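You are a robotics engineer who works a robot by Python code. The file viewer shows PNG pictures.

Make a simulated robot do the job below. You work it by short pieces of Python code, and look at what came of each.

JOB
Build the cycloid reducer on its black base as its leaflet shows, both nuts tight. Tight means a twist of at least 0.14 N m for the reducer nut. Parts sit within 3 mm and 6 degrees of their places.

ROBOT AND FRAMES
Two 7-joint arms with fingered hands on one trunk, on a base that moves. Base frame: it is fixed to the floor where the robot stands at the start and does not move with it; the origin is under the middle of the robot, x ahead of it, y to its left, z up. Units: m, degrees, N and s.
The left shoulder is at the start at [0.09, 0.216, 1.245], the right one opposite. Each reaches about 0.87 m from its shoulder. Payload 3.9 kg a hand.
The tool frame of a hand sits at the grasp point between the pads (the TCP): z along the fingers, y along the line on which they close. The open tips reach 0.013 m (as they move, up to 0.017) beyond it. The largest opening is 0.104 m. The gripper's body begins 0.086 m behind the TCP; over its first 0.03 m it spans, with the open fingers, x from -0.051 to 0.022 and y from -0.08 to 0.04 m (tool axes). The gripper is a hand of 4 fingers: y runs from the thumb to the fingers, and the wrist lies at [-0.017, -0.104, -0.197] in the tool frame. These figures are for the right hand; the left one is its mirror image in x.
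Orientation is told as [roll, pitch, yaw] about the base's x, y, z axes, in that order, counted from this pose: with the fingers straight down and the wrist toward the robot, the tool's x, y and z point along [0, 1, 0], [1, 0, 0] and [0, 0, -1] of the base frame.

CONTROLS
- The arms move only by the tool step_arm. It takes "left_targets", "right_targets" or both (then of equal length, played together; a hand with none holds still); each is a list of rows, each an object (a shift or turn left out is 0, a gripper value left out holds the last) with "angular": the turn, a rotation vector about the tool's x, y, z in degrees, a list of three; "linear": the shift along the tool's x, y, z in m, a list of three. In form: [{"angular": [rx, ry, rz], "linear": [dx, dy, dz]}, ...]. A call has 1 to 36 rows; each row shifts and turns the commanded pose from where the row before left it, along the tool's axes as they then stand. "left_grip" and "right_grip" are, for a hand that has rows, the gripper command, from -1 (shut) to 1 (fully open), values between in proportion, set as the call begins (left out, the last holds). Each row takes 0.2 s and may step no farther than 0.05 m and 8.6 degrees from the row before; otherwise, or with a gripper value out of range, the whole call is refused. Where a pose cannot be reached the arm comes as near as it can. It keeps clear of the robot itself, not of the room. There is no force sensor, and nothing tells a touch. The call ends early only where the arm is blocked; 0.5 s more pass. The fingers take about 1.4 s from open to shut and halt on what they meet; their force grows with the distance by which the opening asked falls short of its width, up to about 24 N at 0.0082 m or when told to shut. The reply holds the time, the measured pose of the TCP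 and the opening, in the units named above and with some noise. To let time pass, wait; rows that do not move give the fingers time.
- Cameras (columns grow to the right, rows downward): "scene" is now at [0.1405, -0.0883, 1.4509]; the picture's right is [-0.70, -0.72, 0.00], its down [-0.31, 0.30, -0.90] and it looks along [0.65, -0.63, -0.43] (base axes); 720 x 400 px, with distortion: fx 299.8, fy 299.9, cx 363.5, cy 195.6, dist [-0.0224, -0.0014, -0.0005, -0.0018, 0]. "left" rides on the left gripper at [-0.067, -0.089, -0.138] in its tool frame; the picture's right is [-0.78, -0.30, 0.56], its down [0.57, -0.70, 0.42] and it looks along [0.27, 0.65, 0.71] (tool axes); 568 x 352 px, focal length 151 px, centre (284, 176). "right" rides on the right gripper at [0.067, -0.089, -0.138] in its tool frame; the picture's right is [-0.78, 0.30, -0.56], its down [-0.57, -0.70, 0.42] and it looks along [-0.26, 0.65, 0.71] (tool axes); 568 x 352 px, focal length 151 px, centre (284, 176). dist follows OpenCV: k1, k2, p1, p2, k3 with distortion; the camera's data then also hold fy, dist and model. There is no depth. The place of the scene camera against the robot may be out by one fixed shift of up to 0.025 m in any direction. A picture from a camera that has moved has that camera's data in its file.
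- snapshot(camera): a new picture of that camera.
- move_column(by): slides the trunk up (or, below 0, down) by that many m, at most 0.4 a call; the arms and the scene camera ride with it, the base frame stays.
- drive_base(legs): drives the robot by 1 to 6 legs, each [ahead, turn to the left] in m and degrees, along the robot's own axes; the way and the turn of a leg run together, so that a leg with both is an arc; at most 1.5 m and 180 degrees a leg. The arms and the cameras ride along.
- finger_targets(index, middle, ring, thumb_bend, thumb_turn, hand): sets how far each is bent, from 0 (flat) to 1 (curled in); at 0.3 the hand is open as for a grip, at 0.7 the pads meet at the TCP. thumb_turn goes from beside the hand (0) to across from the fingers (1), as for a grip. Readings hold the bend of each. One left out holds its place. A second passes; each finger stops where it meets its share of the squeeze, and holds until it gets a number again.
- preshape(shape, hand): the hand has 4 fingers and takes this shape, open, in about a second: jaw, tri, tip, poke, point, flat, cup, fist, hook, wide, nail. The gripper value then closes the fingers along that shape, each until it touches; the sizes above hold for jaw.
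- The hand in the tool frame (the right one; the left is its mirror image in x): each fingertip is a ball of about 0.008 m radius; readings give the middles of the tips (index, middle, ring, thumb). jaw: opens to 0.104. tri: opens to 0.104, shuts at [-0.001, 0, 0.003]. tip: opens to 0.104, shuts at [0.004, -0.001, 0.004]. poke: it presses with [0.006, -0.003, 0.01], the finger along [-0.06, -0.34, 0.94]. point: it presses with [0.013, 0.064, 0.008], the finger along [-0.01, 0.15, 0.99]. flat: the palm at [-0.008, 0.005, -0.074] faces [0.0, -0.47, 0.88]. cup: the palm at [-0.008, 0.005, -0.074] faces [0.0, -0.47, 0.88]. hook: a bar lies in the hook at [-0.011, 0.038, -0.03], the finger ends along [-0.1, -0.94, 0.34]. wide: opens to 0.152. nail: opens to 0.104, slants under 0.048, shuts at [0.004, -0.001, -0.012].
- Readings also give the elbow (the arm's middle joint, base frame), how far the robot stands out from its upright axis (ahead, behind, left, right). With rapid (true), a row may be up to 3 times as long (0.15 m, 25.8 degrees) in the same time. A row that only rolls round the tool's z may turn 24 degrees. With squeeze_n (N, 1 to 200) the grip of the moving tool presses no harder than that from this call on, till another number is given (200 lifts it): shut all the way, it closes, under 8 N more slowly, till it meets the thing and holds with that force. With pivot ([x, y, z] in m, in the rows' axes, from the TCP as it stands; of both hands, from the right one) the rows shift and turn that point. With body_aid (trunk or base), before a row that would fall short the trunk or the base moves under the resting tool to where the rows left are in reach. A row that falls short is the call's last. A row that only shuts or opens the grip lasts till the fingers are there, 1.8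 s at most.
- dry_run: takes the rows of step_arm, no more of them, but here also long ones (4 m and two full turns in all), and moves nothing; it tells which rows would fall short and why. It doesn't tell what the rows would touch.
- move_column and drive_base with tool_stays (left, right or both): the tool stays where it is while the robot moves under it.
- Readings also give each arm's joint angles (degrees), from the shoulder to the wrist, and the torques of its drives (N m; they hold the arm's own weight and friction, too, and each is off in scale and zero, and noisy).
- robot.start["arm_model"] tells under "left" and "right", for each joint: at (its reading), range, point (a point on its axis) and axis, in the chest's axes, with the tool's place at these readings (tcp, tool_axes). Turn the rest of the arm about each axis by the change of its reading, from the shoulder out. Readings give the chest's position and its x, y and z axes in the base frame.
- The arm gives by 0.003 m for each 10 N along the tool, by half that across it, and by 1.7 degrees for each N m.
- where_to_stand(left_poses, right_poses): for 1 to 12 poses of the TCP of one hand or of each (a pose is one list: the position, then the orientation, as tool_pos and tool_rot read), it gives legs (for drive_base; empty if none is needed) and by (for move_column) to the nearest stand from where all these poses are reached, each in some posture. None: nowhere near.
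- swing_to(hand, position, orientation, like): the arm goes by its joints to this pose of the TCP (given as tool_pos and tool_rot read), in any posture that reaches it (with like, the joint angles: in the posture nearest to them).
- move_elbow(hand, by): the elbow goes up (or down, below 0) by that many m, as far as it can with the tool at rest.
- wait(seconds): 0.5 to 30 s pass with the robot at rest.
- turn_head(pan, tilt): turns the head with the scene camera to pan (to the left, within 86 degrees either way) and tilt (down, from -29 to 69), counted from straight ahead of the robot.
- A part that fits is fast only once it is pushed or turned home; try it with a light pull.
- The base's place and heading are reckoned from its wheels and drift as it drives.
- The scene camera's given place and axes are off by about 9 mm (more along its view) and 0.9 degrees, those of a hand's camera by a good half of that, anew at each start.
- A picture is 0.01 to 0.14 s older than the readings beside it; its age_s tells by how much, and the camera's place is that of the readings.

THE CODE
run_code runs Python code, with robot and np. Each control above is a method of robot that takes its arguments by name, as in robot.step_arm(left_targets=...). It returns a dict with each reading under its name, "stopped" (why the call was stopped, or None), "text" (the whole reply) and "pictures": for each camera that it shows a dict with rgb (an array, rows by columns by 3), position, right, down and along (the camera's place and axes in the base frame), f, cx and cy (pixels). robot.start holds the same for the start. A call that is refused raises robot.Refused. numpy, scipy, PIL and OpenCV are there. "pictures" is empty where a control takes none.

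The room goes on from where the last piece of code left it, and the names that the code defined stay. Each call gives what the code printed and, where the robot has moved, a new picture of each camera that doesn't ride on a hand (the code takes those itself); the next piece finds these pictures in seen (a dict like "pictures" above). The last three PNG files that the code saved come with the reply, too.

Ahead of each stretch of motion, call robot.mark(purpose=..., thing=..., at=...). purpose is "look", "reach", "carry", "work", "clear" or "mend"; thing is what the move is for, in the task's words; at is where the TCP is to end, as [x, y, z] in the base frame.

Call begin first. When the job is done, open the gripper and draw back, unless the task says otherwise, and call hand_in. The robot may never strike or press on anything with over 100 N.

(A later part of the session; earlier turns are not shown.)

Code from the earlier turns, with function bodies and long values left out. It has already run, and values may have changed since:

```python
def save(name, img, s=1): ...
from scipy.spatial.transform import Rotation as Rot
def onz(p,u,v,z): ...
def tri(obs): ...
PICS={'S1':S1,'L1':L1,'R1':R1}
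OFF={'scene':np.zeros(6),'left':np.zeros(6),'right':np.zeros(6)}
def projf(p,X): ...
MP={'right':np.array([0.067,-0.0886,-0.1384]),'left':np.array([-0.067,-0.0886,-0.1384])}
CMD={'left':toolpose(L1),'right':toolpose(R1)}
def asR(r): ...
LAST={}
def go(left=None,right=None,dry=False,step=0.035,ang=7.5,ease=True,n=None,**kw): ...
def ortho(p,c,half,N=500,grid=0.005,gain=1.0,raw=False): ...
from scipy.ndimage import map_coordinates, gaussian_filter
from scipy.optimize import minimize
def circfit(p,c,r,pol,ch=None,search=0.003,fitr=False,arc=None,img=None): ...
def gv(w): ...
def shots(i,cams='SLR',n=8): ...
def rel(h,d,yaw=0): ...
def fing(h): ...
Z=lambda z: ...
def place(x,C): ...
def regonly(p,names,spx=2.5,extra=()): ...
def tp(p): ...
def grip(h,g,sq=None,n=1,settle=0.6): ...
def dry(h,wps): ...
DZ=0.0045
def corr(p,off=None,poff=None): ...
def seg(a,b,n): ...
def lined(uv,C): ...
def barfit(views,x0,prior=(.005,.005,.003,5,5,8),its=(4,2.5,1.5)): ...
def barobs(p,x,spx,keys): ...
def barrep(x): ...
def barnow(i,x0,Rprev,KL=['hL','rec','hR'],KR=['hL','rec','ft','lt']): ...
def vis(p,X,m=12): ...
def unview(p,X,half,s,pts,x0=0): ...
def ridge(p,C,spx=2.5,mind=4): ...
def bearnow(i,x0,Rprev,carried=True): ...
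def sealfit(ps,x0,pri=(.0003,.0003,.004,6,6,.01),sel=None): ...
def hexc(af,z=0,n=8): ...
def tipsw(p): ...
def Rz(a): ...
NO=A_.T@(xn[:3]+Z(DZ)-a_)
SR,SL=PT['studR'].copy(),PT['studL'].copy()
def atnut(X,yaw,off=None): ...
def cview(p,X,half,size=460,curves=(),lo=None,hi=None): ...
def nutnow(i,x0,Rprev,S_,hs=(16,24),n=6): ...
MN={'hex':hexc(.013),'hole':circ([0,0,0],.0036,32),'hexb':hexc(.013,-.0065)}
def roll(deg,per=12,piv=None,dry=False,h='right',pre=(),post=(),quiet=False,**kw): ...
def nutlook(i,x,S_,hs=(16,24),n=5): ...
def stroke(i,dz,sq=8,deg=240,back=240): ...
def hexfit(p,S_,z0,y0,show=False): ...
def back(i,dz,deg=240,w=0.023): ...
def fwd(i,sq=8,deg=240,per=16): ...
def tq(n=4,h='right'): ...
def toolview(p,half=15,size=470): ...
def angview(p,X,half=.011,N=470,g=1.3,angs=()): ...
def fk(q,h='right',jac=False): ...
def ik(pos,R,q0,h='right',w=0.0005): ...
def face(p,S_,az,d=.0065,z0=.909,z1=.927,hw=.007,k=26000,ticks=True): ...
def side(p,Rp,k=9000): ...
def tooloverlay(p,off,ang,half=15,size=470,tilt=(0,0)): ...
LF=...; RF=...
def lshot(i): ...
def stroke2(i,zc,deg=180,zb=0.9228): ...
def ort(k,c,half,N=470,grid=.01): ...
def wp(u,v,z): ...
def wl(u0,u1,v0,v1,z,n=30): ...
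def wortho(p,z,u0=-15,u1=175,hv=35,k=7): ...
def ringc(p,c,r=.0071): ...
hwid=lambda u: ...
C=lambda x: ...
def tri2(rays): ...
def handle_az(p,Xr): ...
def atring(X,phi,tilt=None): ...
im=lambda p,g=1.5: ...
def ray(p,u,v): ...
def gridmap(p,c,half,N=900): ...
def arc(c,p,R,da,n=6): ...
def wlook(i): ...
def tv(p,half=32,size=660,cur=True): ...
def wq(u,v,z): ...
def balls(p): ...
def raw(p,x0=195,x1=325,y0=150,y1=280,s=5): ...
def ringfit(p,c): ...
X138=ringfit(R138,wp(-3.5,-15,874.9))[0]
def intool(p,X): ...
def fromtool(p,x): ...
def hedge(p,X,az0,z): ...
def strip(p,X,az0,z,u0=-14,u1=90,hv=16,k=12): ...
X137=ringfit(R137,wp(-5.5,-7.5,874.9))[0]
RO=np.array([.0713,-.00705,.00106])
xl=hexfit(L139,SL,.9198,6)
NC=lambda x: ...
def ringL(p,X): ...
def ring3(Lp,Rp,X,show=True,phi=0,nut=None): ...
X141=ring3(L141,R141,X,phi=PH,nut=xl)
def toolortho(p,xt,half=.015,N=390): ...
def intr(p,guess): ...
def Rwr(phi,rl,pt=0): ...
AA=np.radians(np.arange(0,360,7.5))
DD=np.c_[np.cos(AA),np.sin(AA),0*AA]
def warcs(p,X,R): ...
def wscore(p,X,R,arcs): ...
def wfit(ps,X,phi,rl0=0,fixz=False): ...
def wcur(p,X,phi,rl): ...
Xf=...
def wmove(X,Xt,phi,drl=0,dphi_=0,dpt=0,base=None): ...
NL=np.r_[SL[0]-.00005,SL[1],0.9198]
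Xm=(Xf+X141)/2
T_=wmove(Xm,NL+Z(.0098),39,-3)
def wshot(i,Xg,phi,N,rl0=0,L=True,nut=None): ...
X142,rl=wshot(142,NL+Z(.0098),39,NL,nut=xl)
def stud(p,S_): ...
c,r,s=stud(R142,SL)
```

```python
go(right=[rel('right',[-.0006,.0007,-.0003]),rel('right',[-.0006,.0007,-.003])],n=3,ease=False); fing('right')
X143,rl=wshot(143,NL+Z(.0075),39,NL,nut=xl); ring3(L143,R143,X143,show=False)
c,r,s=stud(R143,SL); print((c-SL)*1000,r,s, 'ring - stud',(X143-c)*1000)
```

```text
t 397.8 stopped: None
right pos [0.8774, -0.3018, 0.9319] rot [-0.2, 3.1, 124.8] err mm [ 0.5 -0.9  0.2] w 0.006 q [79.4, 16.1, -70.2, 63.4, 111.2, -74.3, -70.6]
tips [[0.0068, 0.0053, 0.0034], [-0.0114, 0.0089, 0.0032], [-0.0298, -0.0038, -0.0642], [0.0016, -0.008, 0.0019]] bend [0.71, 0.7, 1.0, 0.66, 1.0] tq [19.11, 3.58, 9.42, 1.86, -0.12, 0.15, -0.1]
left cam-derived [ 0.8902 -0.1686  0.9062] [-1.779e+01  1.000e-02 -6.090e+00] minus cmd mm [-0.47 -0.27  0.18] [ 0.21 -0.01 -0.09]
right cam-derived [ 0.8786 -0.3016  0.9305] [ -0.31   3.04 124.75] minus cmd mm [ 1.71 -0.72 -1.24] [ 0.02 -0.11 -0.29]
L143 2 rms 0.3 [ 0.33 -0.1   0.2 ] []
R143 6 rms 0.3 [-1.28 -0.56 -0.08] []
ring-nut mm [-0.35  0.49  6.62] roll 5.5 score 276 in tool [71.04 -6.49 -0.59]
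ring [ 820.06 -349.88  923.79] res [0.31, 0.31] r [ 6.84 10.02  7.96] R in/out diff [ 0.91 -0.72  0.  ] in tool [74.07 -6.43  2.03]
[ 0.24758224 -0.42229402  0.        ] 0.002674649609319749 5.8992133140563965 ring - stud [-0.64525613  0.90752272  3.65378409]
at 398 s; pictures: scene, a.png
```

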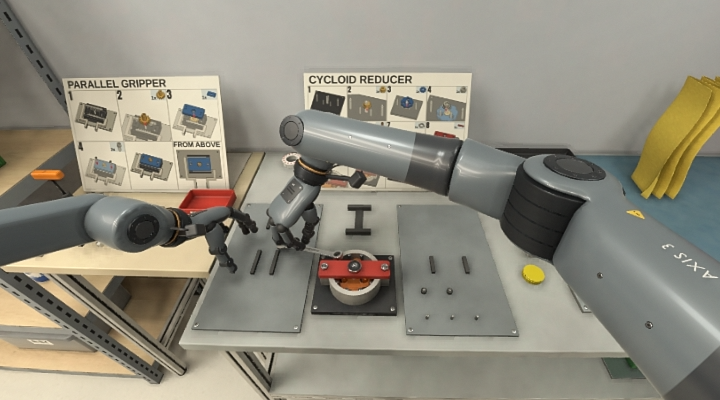

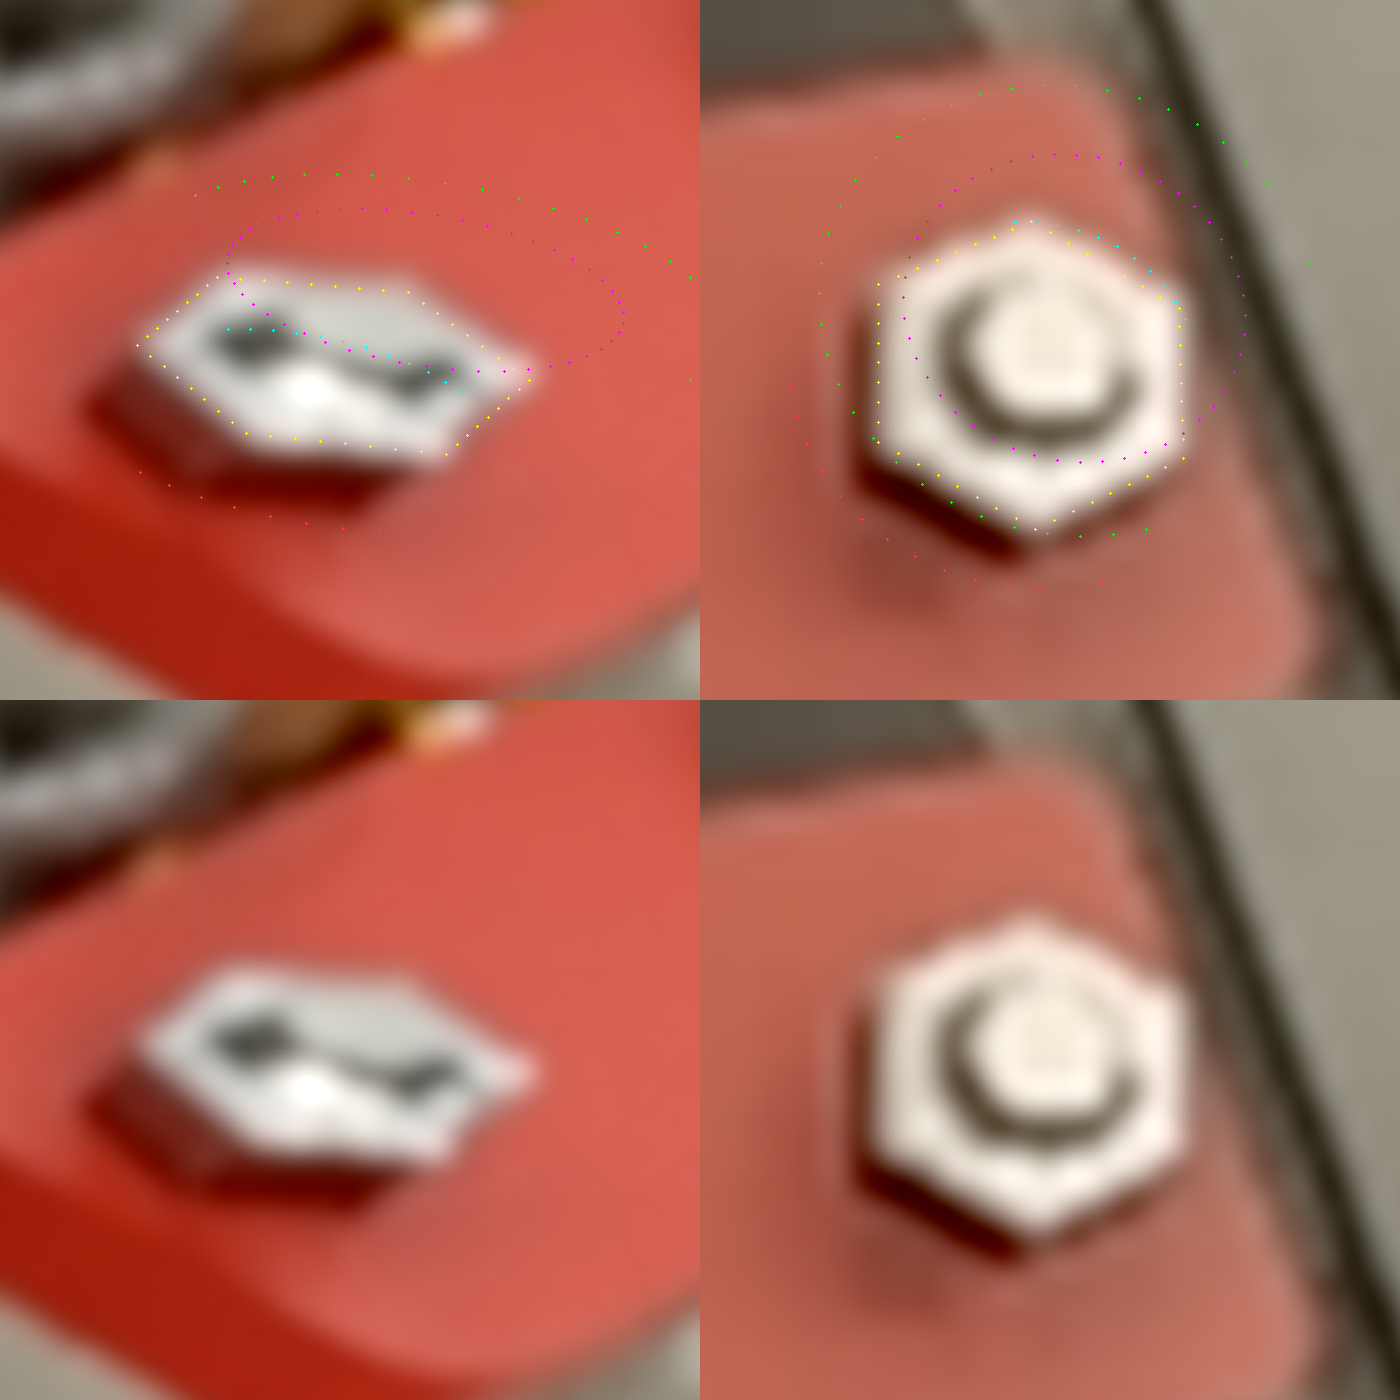

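```python
shots(144,'SLR',8); regonly(L144,LF); regonly(R144,RF)
save('a.png',im(R144,1.4)[110:310,130:400],5)
save('b.png',im(L144,1.4)[40:240,280:568],5)
save('c.png',cview(S144,np.array([0.87,-0.33,0.92]),60,1000))
print(LAST['right_fingertips'],LAST['right_width'])
```

```text
left cam-derived [ 0.8902 -0.1686  0.9062] [-1.779e+01  1.000e-02 -6.090e+00] minus cmd mm [-0.47 -0.27  0.18] [ 0.21 -0.01 -0.09]
right cam-derived [ 0.8786 -0.3016  0.9305] [ -0.31   3.04 124.75] minus cmd mm [ 1.71 -0.72 -1.24] [ 0.02 -0.11 -0.29]
L144 2 rms 0.32 [ 0.32 -0.09  0.21] []
R144 6 rms 0.3 [-1.28 -0.56 -0.08] []
[[0.0068, 0.0053, 0.0034], [-0.0114, 0.0089, 0.0032], [-0.0298, -0.0038, -0.0642], [0.0016, -0.008, 0.0019]] 0.006
at 398 s; pictures: a.png, b.png, c.png
```

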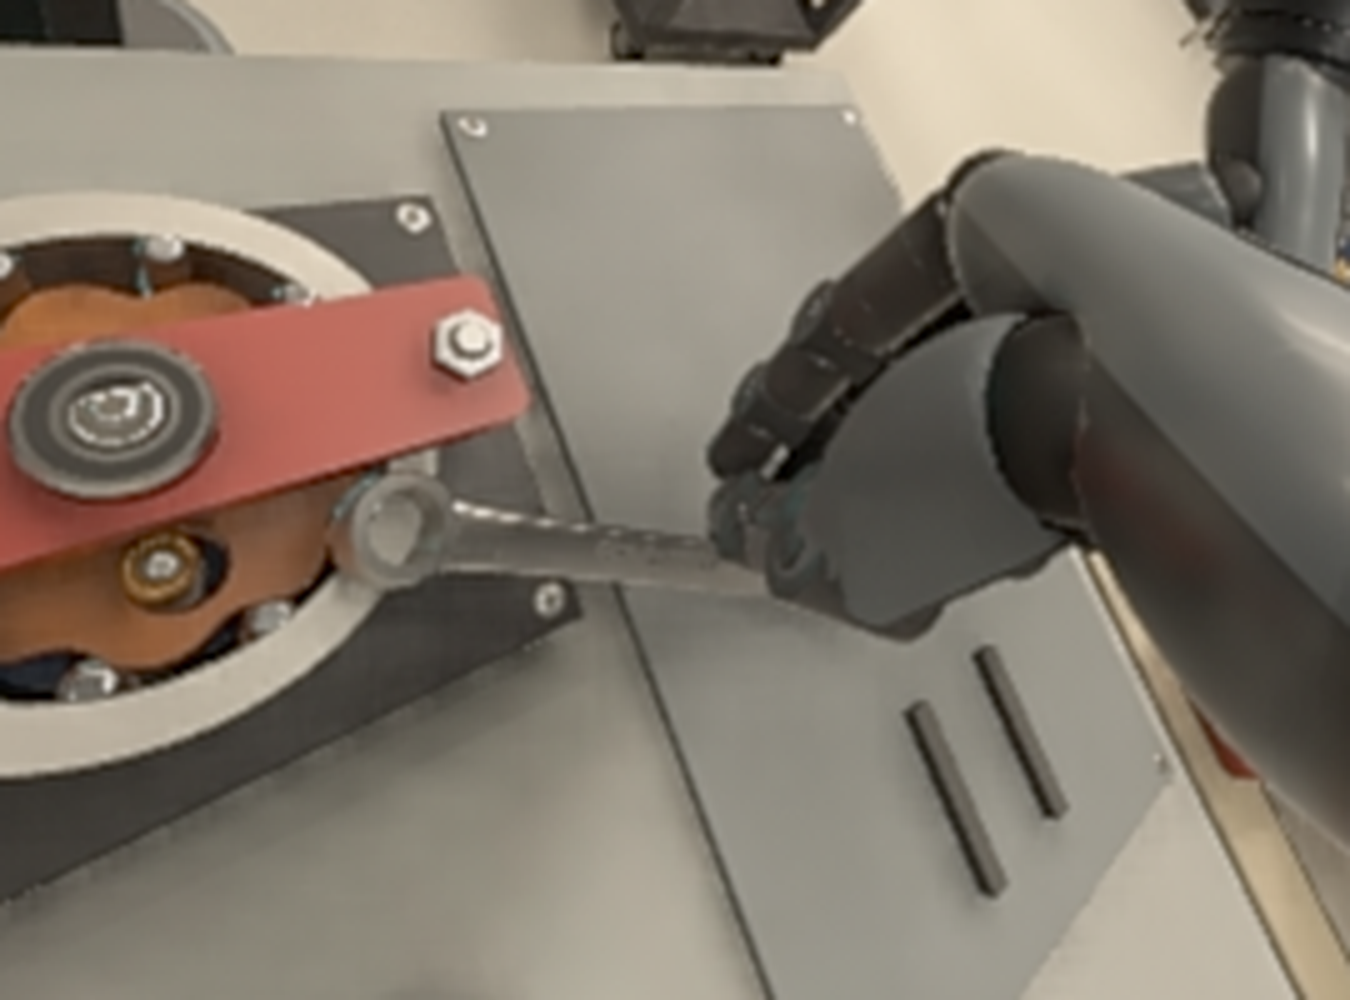

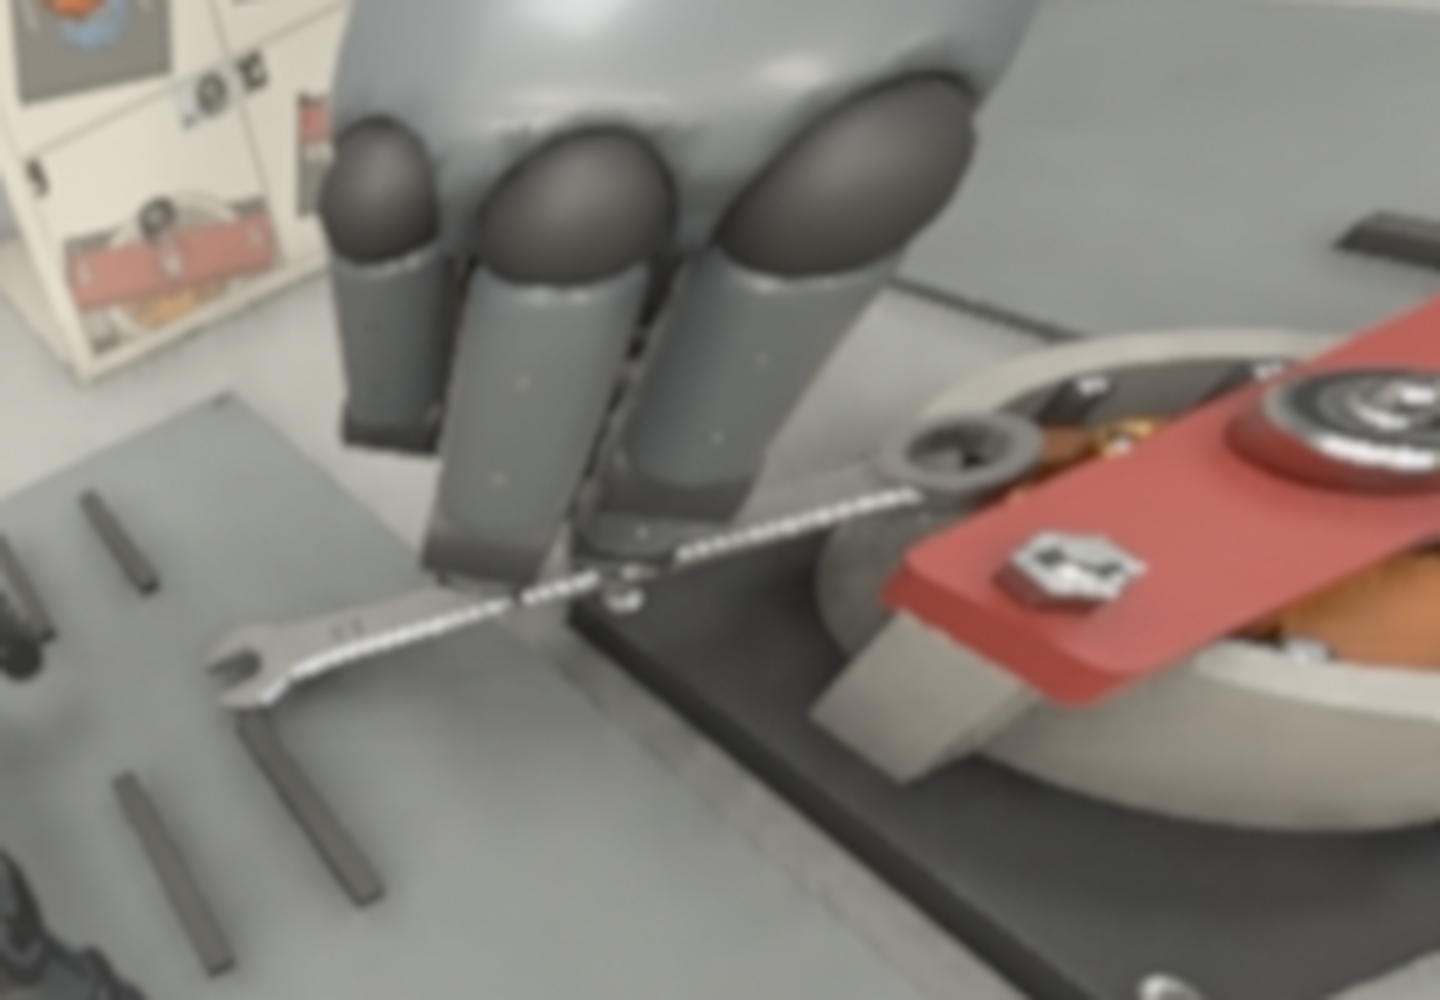

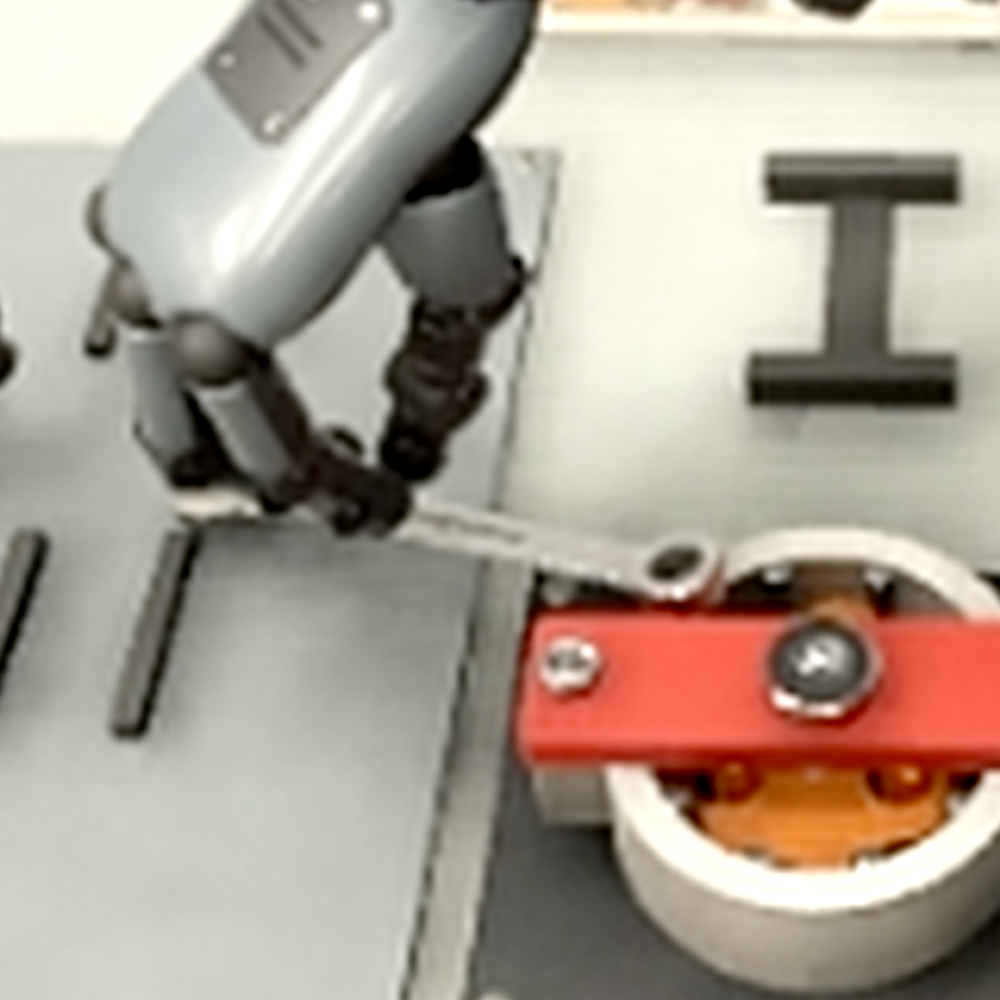

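```python
Xr_,res=tri([(R144,130+395/5-.4,110+522/5-.4),(L144,280+962/5-.4,40+447/5-.4)]); print('ring',Xr_,res)
q=corr(S144); u,v=projf(q,np.array([0.87,-0.33,0.92]))[0]; 
Xs,res=tri([(R144,130+395/5-.4,110+522/5-.4),(L144,280+962/5-.4,40+447/5-.4),(S144,u-60+675*.12,v-60+564*.12)]); print('ring',Xs,res)
for z in (0.868,0.872,0.876): 
    J=onz(L144,280+250/5-.4,40+660/5-.4,z); print(z,J,np.linalg.norm(J-Xr_))
print(NO)
save('a.png',np.hstack([gridmap(R144,np.array([0.86,-0.33,0.90]),.11,700),gridmap(L144,np.array([0.86,-0.30,0.872]),.11,700)]))
xl=hexfit(R144,SL,.9198,9); xl2=hexfit(L144,SL,.9198,9)
save('b.png',np.hstack([angview(R144,xl[:3],angs=[xl[5]]),angview(L144,xl2[:3],angs=[xl2[5]])]))
```

```text
ring [ 0.85197235 -0.37302917  0.91374872] [0.0007, 0.0007]
ring [ 0.8521557  -0.37249718  0.91450362] [0.0012, 0.0006, 0.0008]
0.868 [ 0.92197896 -0.24828138  0.868     ] 0.1501861627740028
0.872 [ 0.91931893 -0.24678618  0.872     ] 0.14904968975715166
0.876 [ 0.9166589  -0.24529099  0.876     ] 0.14807551891008774
[ 0.00363967 -0.00273551 -0.01084495]
R144 top 920.5 flats 11.2 dx -0.11 score 118
L144 top 919.95 flats 9.8 dx -0.04 score 80
at 398 s; pictures: a.png, b.png
```

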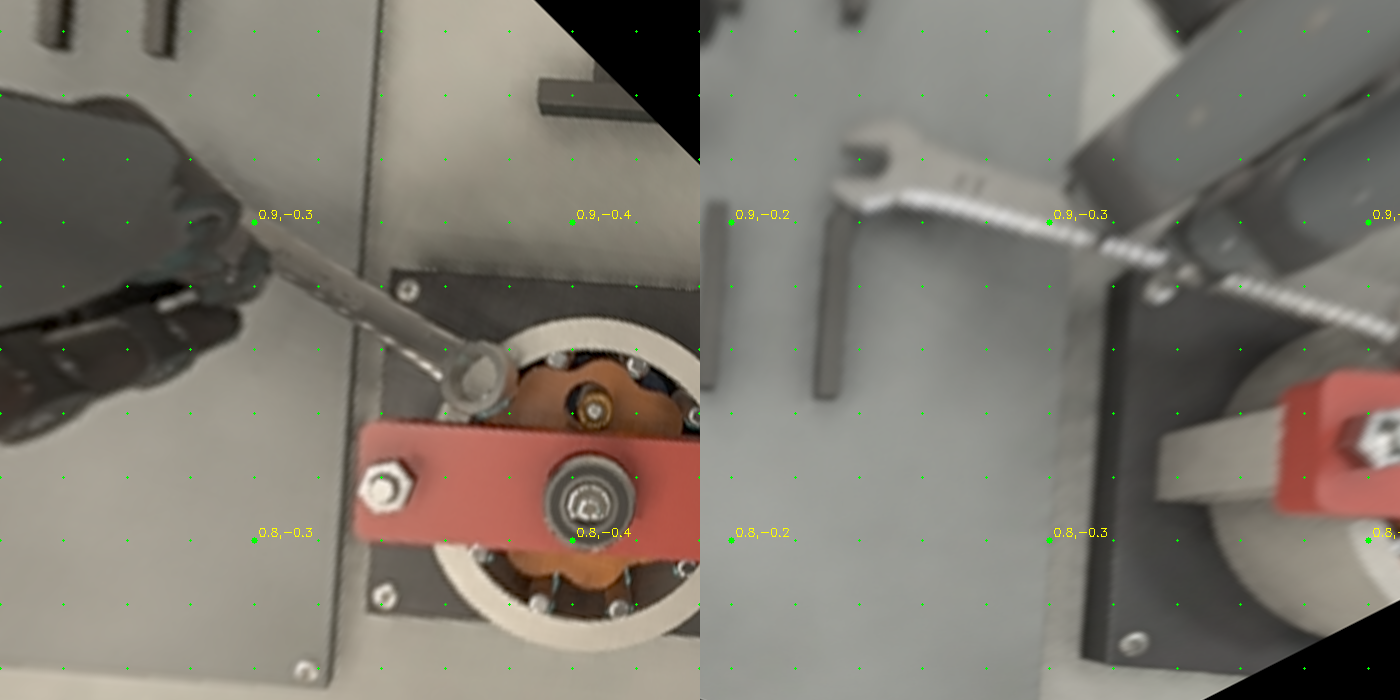

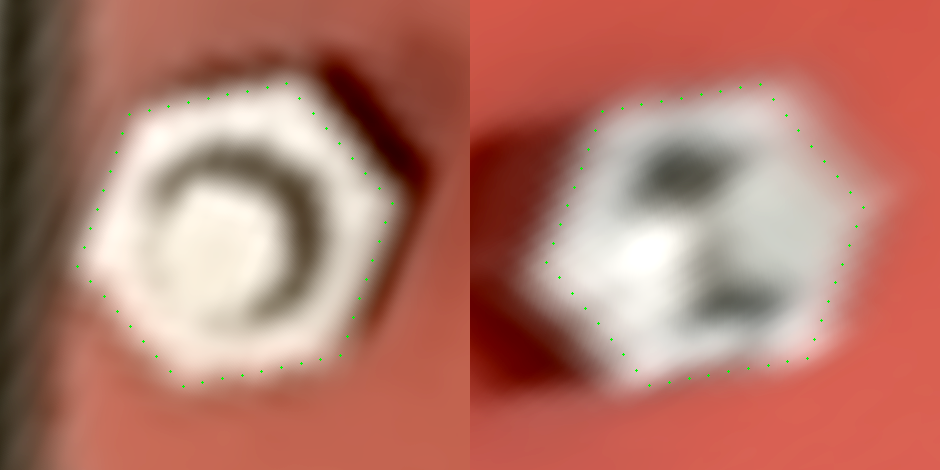

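```python
PV=np.array([-.00125,.001,0.008])
def atnut(N,zc,yaw): 
    R=asR(yaw); p=np.r_[N[:2],0]-R@np.r_[PV[:2],0]; p[2]=zc; return (p,R)
for y in (131,):
    dry('right',[atnut(SL,.946,y)]+[atnut(SL,.932,y-d) for d in range(0,241,30)])
    dry('right',[atnut(SL,.946,y)]+[atnut(SL,.932,y-d) for d in range(0,181,30)])
J=fk(LAST['right_joint angles'],jac=True); print(J)
```

```text
right hand would fall short: row 10 (row 10: the arm would meet the robot's body; short by 0.001 m and 15.0 degrees; another posture of the arm reaches the last pose; with body_aid the robot looks for a place from which the rows are in reach)
every row is in reach
(array([ 0.87804931, -0.30155693,  0.93292262]), array([[-0.82124546, -0.56958007,  0.03441638],
       [-0.57060491,  0.82015321, -0.04253015],
       [-0.00400069, -0.05455408, -0.99850285]]), array([[ 0.19874717,  0.39466033,  0.08026368, -0.29796239, -0.19987911,
         0.12686595, -0.03669752],
       [ 0.13311322, -0.49300251,  0.21594309,  0.21833727,  0.12009469,
         0.18069624, -0.0084299 ],
       [ 0.4504241 ,  0.06813059,  0.35301737,  0.06637019,  0.03927133,
         0.01861789,  0.00927332],
       [-0.03089295, -0.19342607,  0.9810759 ,  0.17775813,  0.50834889,
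         0.72138014, -0.3153727 ],
       [-0.954774  , -0.28459842, -0.06815132, -0.0560684 ,  0.86010905,
        -0.45245158,  0.45955005],
       [ 0.2957944 , -0.93893413, -0.18137338,  0.98247506, -0.04293735,
        -0.52434959, -0.83027769]]), array([[ 0.39779496, -0.5640848 ,  1.22241672],
       [ 0.41592825, -0.6292704 ,  1.23847234],
       [ 0.50097094, -0.63518961,  1.22274226],
       [ 0.70183858, -0.6193502 ,  1.18728299],
       [ 0.78236883, -0.54069774,  1.17724883],
       [ 0.94467897, -0.36915593,  1.13497836],
       [ 0.92727854, -0.34388771,  1.08925775]]))
at 398 s; pictures: scene
```

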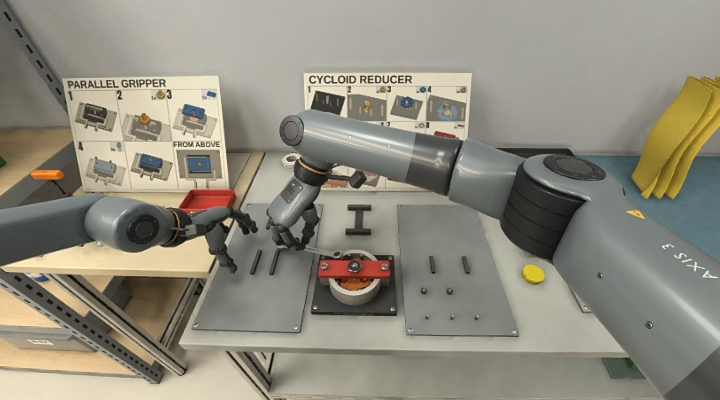

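```python
p0,R0=CMD['right']
W=[(p0+[-.008,-.006,.010],asR(126)),atnut(SL+[.015,.012,0],.947,129),atnut(SL,.9435,131)]
robot.mark(purpose='reach',thing='left nut',at=list(map(float,atnut(SL,.932,131)[0])))
go(right=W,step=0.016,right_grip=gv(0.022)); fing('right')
shots(145,'SLR',8); regonly(L145,LF); regonly(R145,RF)
print(((balls(R145)-np.r_[SL[:2],.9135])*1000).round(1), (fromtool(R145,PV)-SL)*1000)
save('a.png',np.hstack([cview(L145,SL,50,700,NC(xl2)),cview(R145,SL,40,700,NC(xl2))]))
```

```text
t 399.7 stopped: None
right pos [0.8233, -0.352, 0.9449] rot [-0.2, 0.3, 130.6] err mm [ 0.7 -1.8  1.4] w 0.0219 q [74.7, 31.2, -69.5, 86.3, 114.1, -74.0, -69.4]
tips [[0.008, 0.0183, 0.0042], [-0.0109, 0.0185, 0.0048], [-0.0296, -0.0067, -0.0531], [0.0005, -0.0204, 0.0033]] bend [0.61, 0.62, 0.95, 0.61, 1.0] tq [17.78, 2.7, 10.69, 1.15, -0.03, 0.12, -0.11]
left cam-derived [ 0.8902 -0.1687  0.9062] [-17.8    0.02  -6.1 ] minus cmd mm [-0.49 -0.4   0.16] [ 0.2 -0.  -0.1]
right cam-derived [ 0.8232 -0.3513  0.9443] [-2.900e-01  8.000e-02  1.306e+02] minus cmd mm [ 0.58 -1.17  0.82] [ 0.13 -0.28 -0.4 ]
L145 2 rms 0.37 [ 0.35 -0.09  0.22] []
R145 7 rms 1.19 [-0.8   0.05 -0.68] [('bsBR', [0.4, -1.1]), ('mLFL', [0.0, 4.2])]
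[[-18.6   5.9  21.3]
 [ -4.4  18.4  20.8]
 [ 12.3 -18.5  22.3]] [-0.28078811 -1.15342102  8.34107487]
at 400 s; pictures: scene, a.png
```

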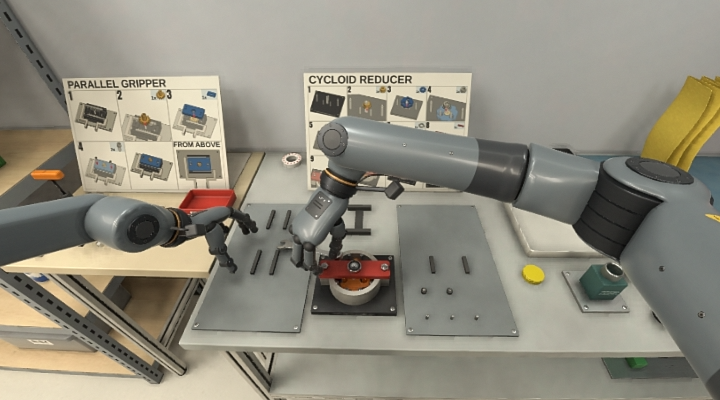

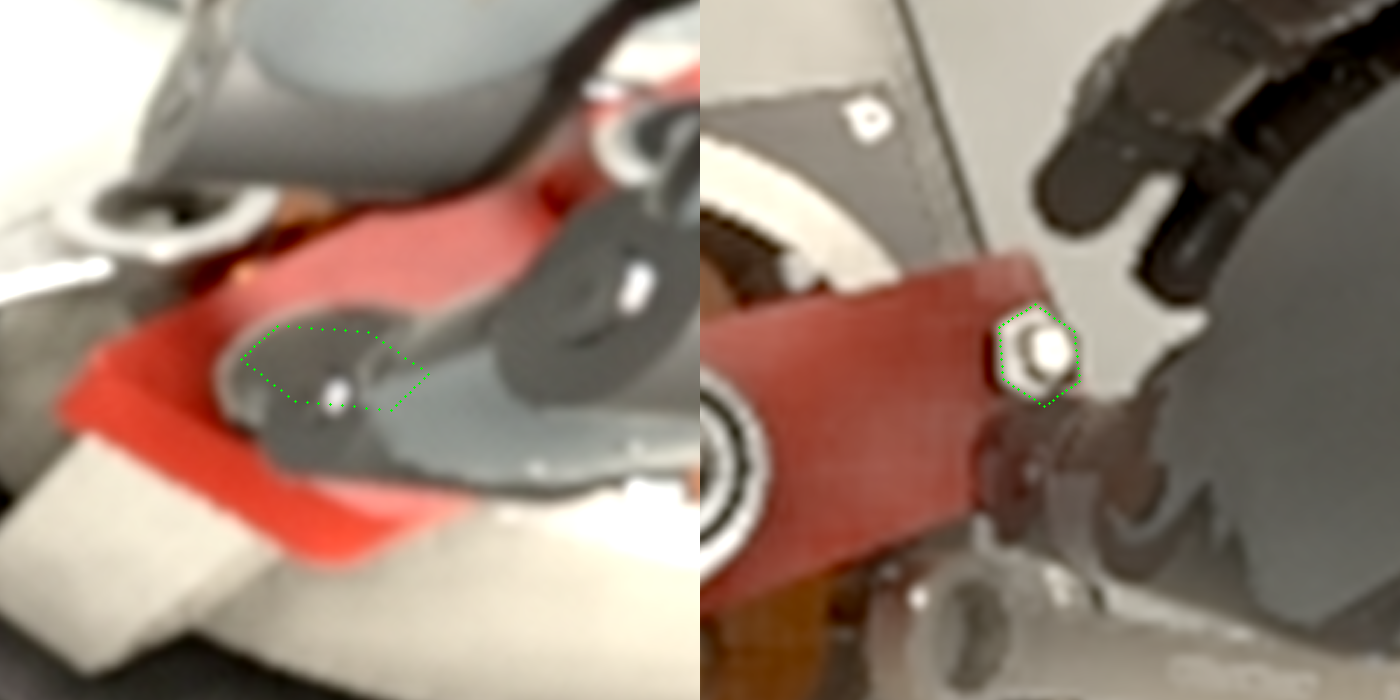

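```python
go(right=[rel('right',[.0003,.0009,-.012])],step=0.005); fing('right')
shots(146,'LR',6); regonly(L146,LF); regonly(R146,['bsBL','bsBR','bsFL','bsFR','mLFR','mRFL','mRFR'])
B0=np.r_[SL[:2],.9135]
print(((balls(R146)-B0)*1000).round(1), (fromtool(R146,PV)-SL)*1000)
save('a.png',np.hstack([cview(L146,SL,50,700,NC(xl2)),cview(R146,SL,30,700,NC(xl2))]))
```

```text
t 401.0 stopped: None
right pos [0.8233, -0.351, 0.9326] rot [-0.2, 0.3, 130.6] err mm [ 0.4 -1.7  1.1] w 0.022 q [73.9, 30.1, -70.1, 85.2, 113.3, -73.5, -70.1]
tips [[0.008, 0.0183, 0.0042], [-0.0109, 0.0185, 0.0048], [-0.0296, -0.0067, -0.0531], [0.0005, -0.0204, 0.0033]] bend [0.61, 0.62, 0.95, 0.61, 1.0] tq [16.7, 3.04, 9.55, 1.8, -0.14, 0.16, -0.12]
left cam-derived [ 0.8901 -0.1686  0.9065] [-17.78  -0.    -6.09] minus cmd mm [-0.6  -0.27  0.4 ] [ 0.21 -0.02 -0.09]
right cam-derived [ 0.8241 -0.3506  0.9307] [ -0.21   0.3  130.49] minus cmd mm [ 1.18 -1.34 -0.82] [-0.09 -0.36 -0.5 ]
L146 2 rms 0.4 [ 0.38 -0.09  0.21] []
R146 6 rms 0.41 [-1.38  0.68  0.12] []
[[-18.4   7.5   8.6]
 [ -4.2  19.9   8.1]
 [ 12.4 -17.1   9.7]] [-0.14863654  0.33300347 -4.37070166]
at 401 s; pictures: scene, a.png
```

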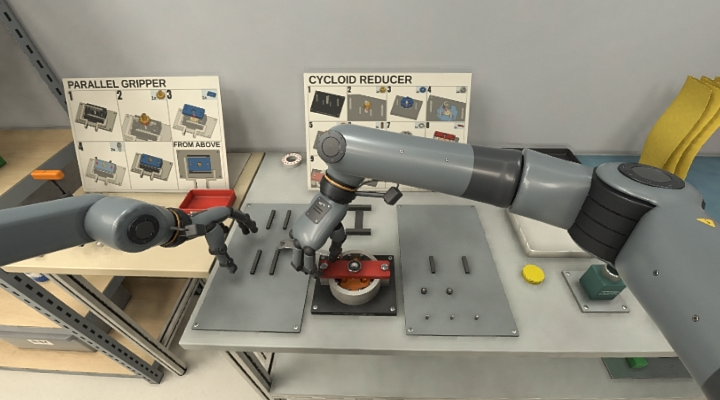

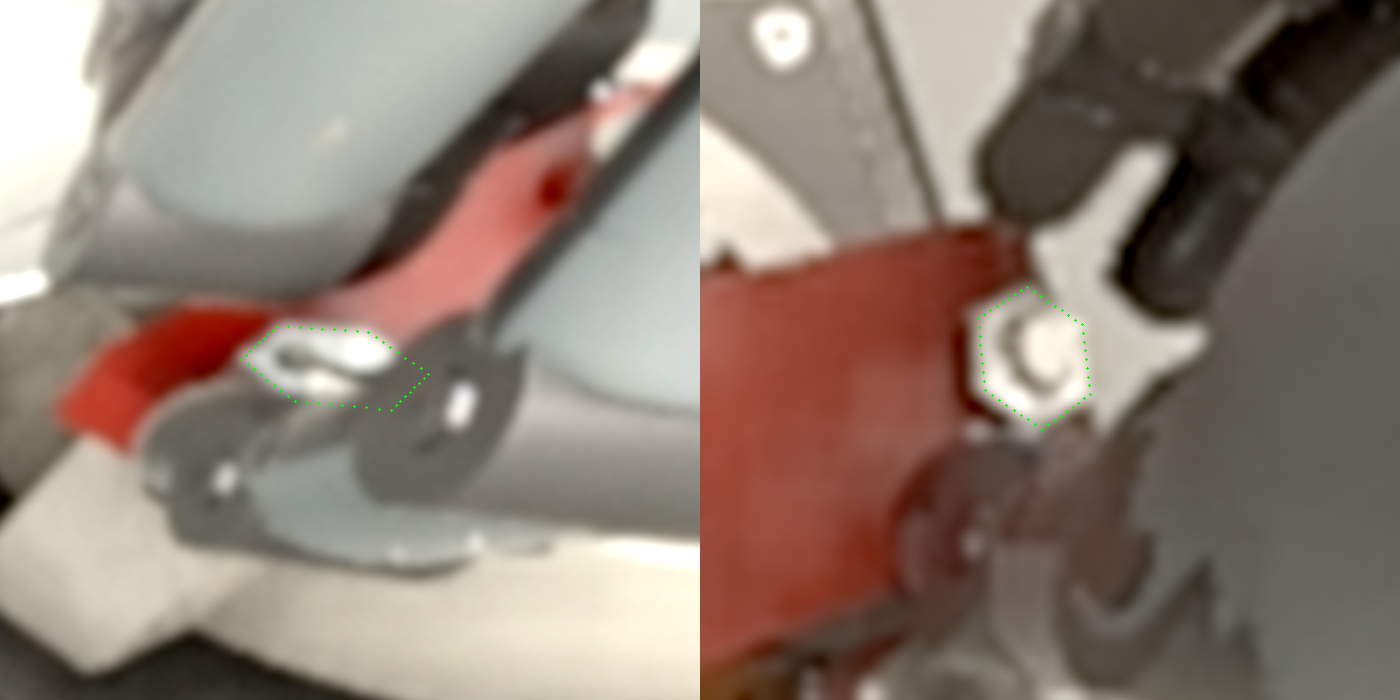

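```python
robot.mark(purpose='work',thing='left nut',at=list(map(float,CMD['right'][0])))
T0=np.array(LAST['right_joint torques'])
grip('right',-1,sq=12)
def nlook(i,N,flat,L=True):
    ps=shots(i,'LR' if L else 'R',6)
    if L: regonly(ps[0],LF)
    regonly(ps[-1],['bsBL','bsBR','bsFL','bsFR','mLFR','mRFL','mRFR'])
    b=(balls(ps[-1])-np.r_[N[:2],.9135])*1000; print('r',np.hypot(b[:,0],b[:,1]).round(1),'az',np.degrees(np.arctan2(b[:,1],b[:,0])).round(0),'z',b[:,2].round(1),'pivot',((fromtool(ps[-1],PV)-N)*1000).round(1))
    x=np.r_[N[:2],.9197,0,0,flat]
    save('a.png',np.hstack([cview(p,N,{'left':32,'right':22}[p['cam']],700,NC(x)) for p in ps]))
nlook(147,SL,11)
```

```text
t 403.1 stopped: None
right pos [0.8232, -0.3501, 0.9318] rot [-0.1, 0.2, 130.6] err mm [ 0.3 -0.8  0.3] w 0.0002 q [73.8, 30.2, -70.0, 85.1, 113.4, -73.6, -70.2]
tips [[0.0075, 0.0046, 0.0037], [-0.0107, 0.0037, 0.003], [-0.03, -0.0065, -0.0593], [0.0, -0.0051, 0.0006]] bend [0.71, 0.71, 0.98, 0.71, 1.0] tq [17.29, 3.04, 10.06, 0.89, -0.57, 0.16, -0.17]
left cam-derived [ 0.8901 -0.1697  0.907 ] [-17.8    0.04  -6.04] minus cmd mm [-0.57 -1.4   0.92] [ 0.2   0.02 -0.04]
right cam-derived [ 0.8229 -0.3501  0.9318] [-1.3000e-01  1.1000e-01  1.3066e+02] minus cmd mm [ 0.01 -0.87  0.29] [ 0.01 -0.17 -0.34]
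L147 2 rms 0.49 [ 0.17  0.58 -0.18] []
R147 6 rms 0.38 [-0.69  0.2  -0.62] [('bsBR', [0.3, -1.1])]
r [9.9 9.8 5.8] az [-164.   60.  -64.] z [ 9.5 10.2 12.6] pivot [-0.5  0.2 -4.1]
at 403 s; pictures: scene, a.png
```

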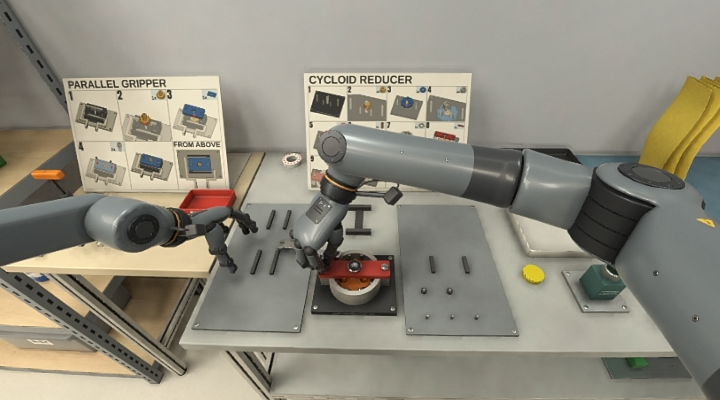

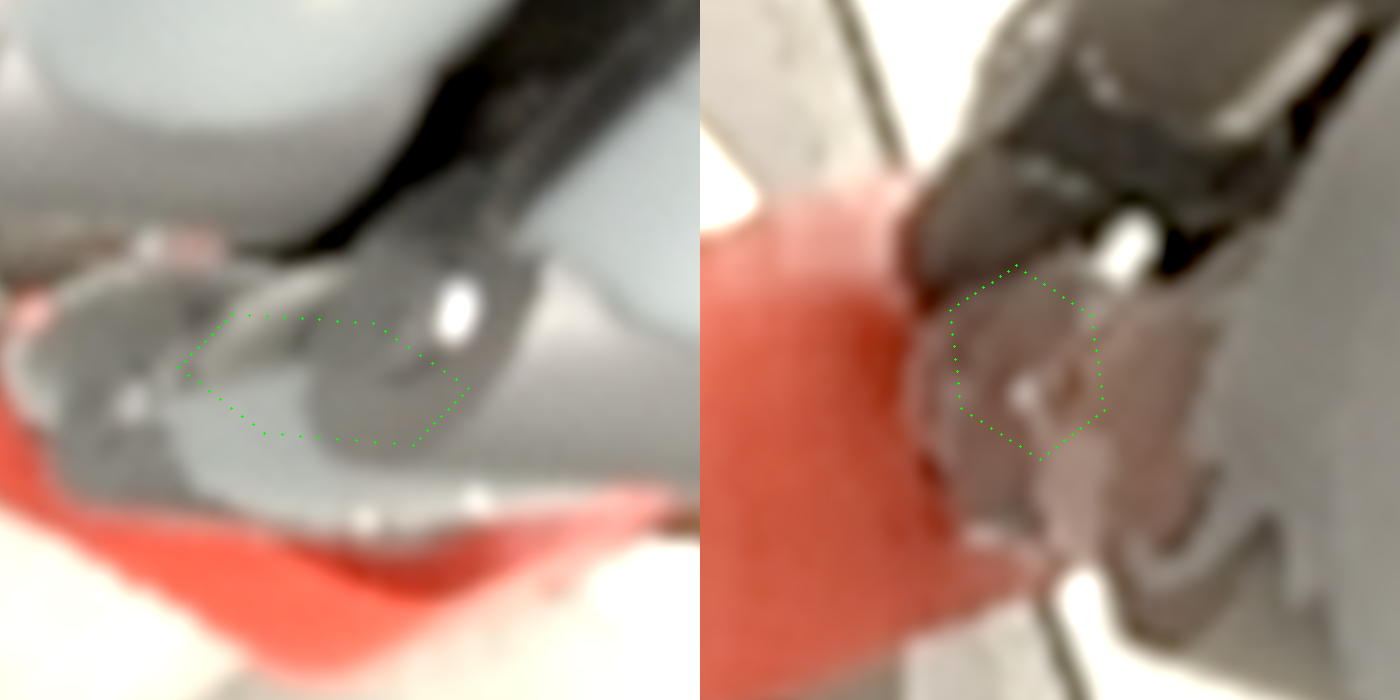

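```python
def sph(p,c,r):
    d=c-corr(p)['position']; d/=np.linalg.norm(d); a=np.cross(d,[0,0,1]); a/=np.linalg.norm(a); b=np.cross(d,a); t=np.linspace(0,2*np.pi,60,endpoint=False)[:,None]
    return c+r*(np.cos(t)*a+np.sin(t)*b)
T=[]
for i in (145,146,147):
    Lp,Rp=PICS['L%d'%i],PICS['R%d'%i]; B=balls(Rp)
    T.append(np.vstack([cview(Lp,SL+[0,.004,.004],52,520,[sph(Lp,b,.007) for b in B]),cview(Rp,SL+[0,.002,.002],30,520,[sph(Rp,b,.007) for b in B])]))
save('a.png',np.hstack(T))
save('b.png',np.hstack([im(L146,1.5)[:220,330:],im(L147,1.5)[:220,330:]]),3.2)
```

```text
at 403 s; pictures: a.png, b.png
```

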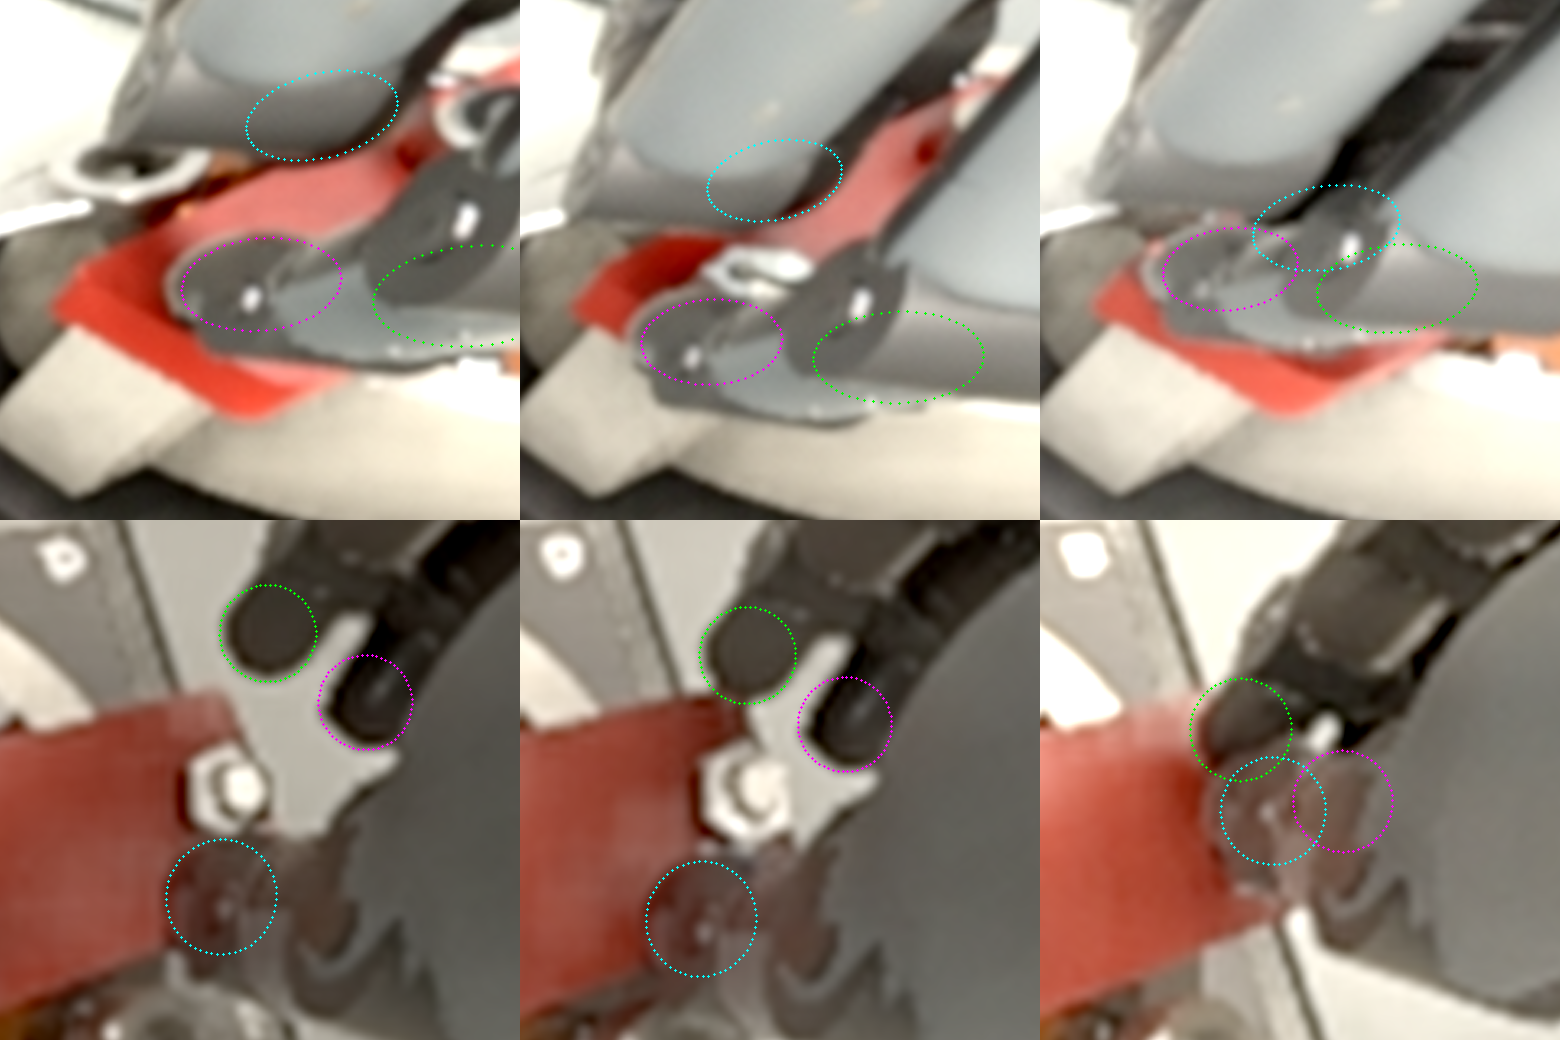

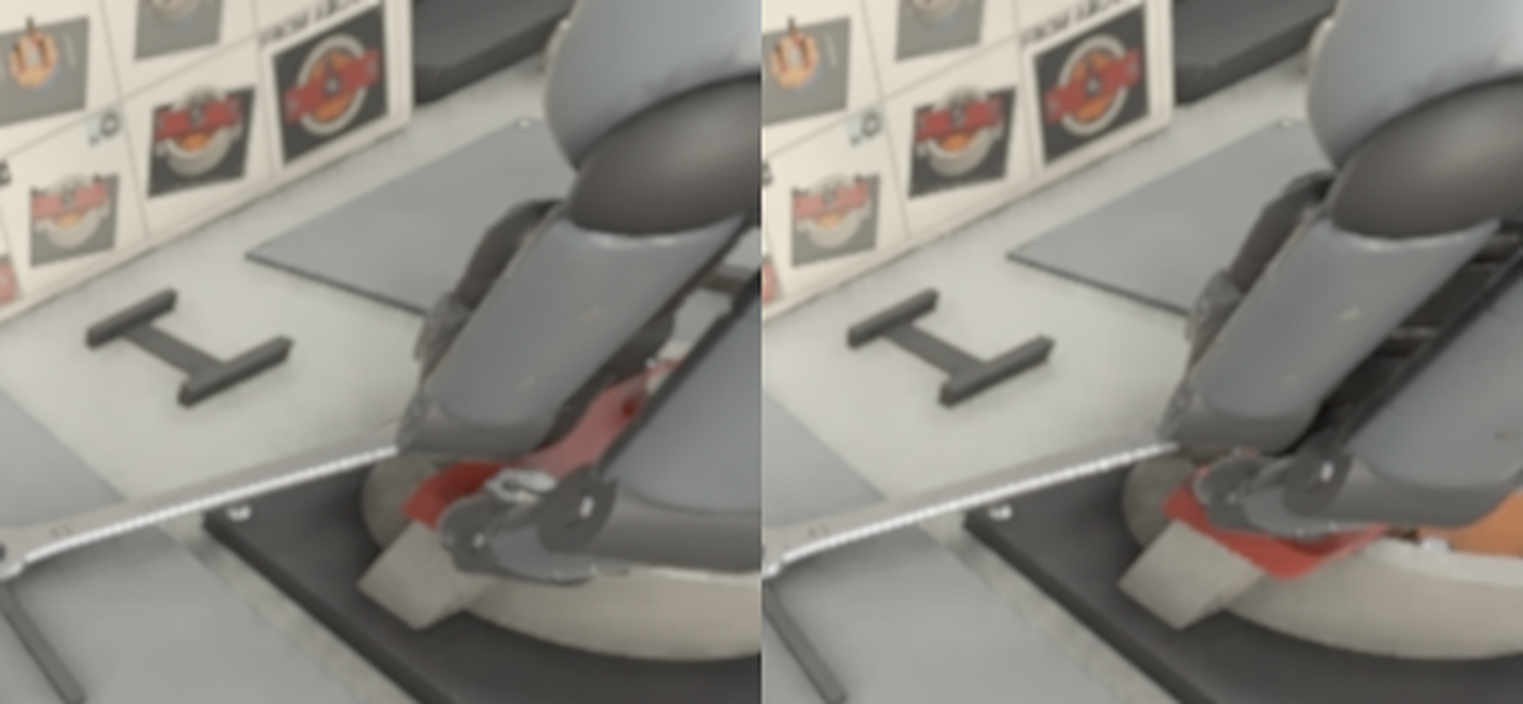

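```python
T=[]
for i in (125,136,135):
    Lp,Rp=PICS['L%d'%i],PICS['R%d'%i]; B=balls(Rp)
    T.append(cview(Lp,B[2],14,520,[sph(Lp,b,.0068) for b in B]))
U=[]
for i in (136,141,145):
    Lp,Rp=PICS['S%d'%i],PICS['R%d'%i]; B=balls(Rp)
    U.append(cview(Lp,B.mean(0),18,520,[sph(Lp,b,.0068) for b in B]))
save('a.png',np.vstack([np.hstack(T),np.hstack(U)]))
# the left hand's own tips as the right camera sees them
Lp=L141; a_,A_=tp(Lp); BL=a_-Z(DZ)+np.array(Lp['tips'])@A_.T; print(BL)
print(OFF, MP)
```

```text
[[ 0.93823366 -0.18571935  0.90130545]
 [ 0.94060446 -0.16535861  0.89514268]
 [ 0.88858259 -0.12330103  0.94409955]
 [ 0.8406459  -0.16437732  0.89888758]]
{'scene': array([ 0.00391723,  0.01417764,  0.01172662,  0.01089916,  0.00396202,
       -0.01947235]), 'left': array([-9.53056446e-05,  4.42346886e-03, -3.73882738e-03, -4.40279720e-04,
        3.77426497e-03,  4.91953342e-03]), 'right': array([ 1.74085847e-03,  1.28531595e-03, -5.03862002e-04,  5.97507005e-04,
       -1.38494762e-03,  4.78822692e-05])} {'right': array([ 0.067 , -0.0886, -0.1384]), 'left': array([-0.067 , -0.0886, -0.1384])}
at 403 s; pictures: a.png
```

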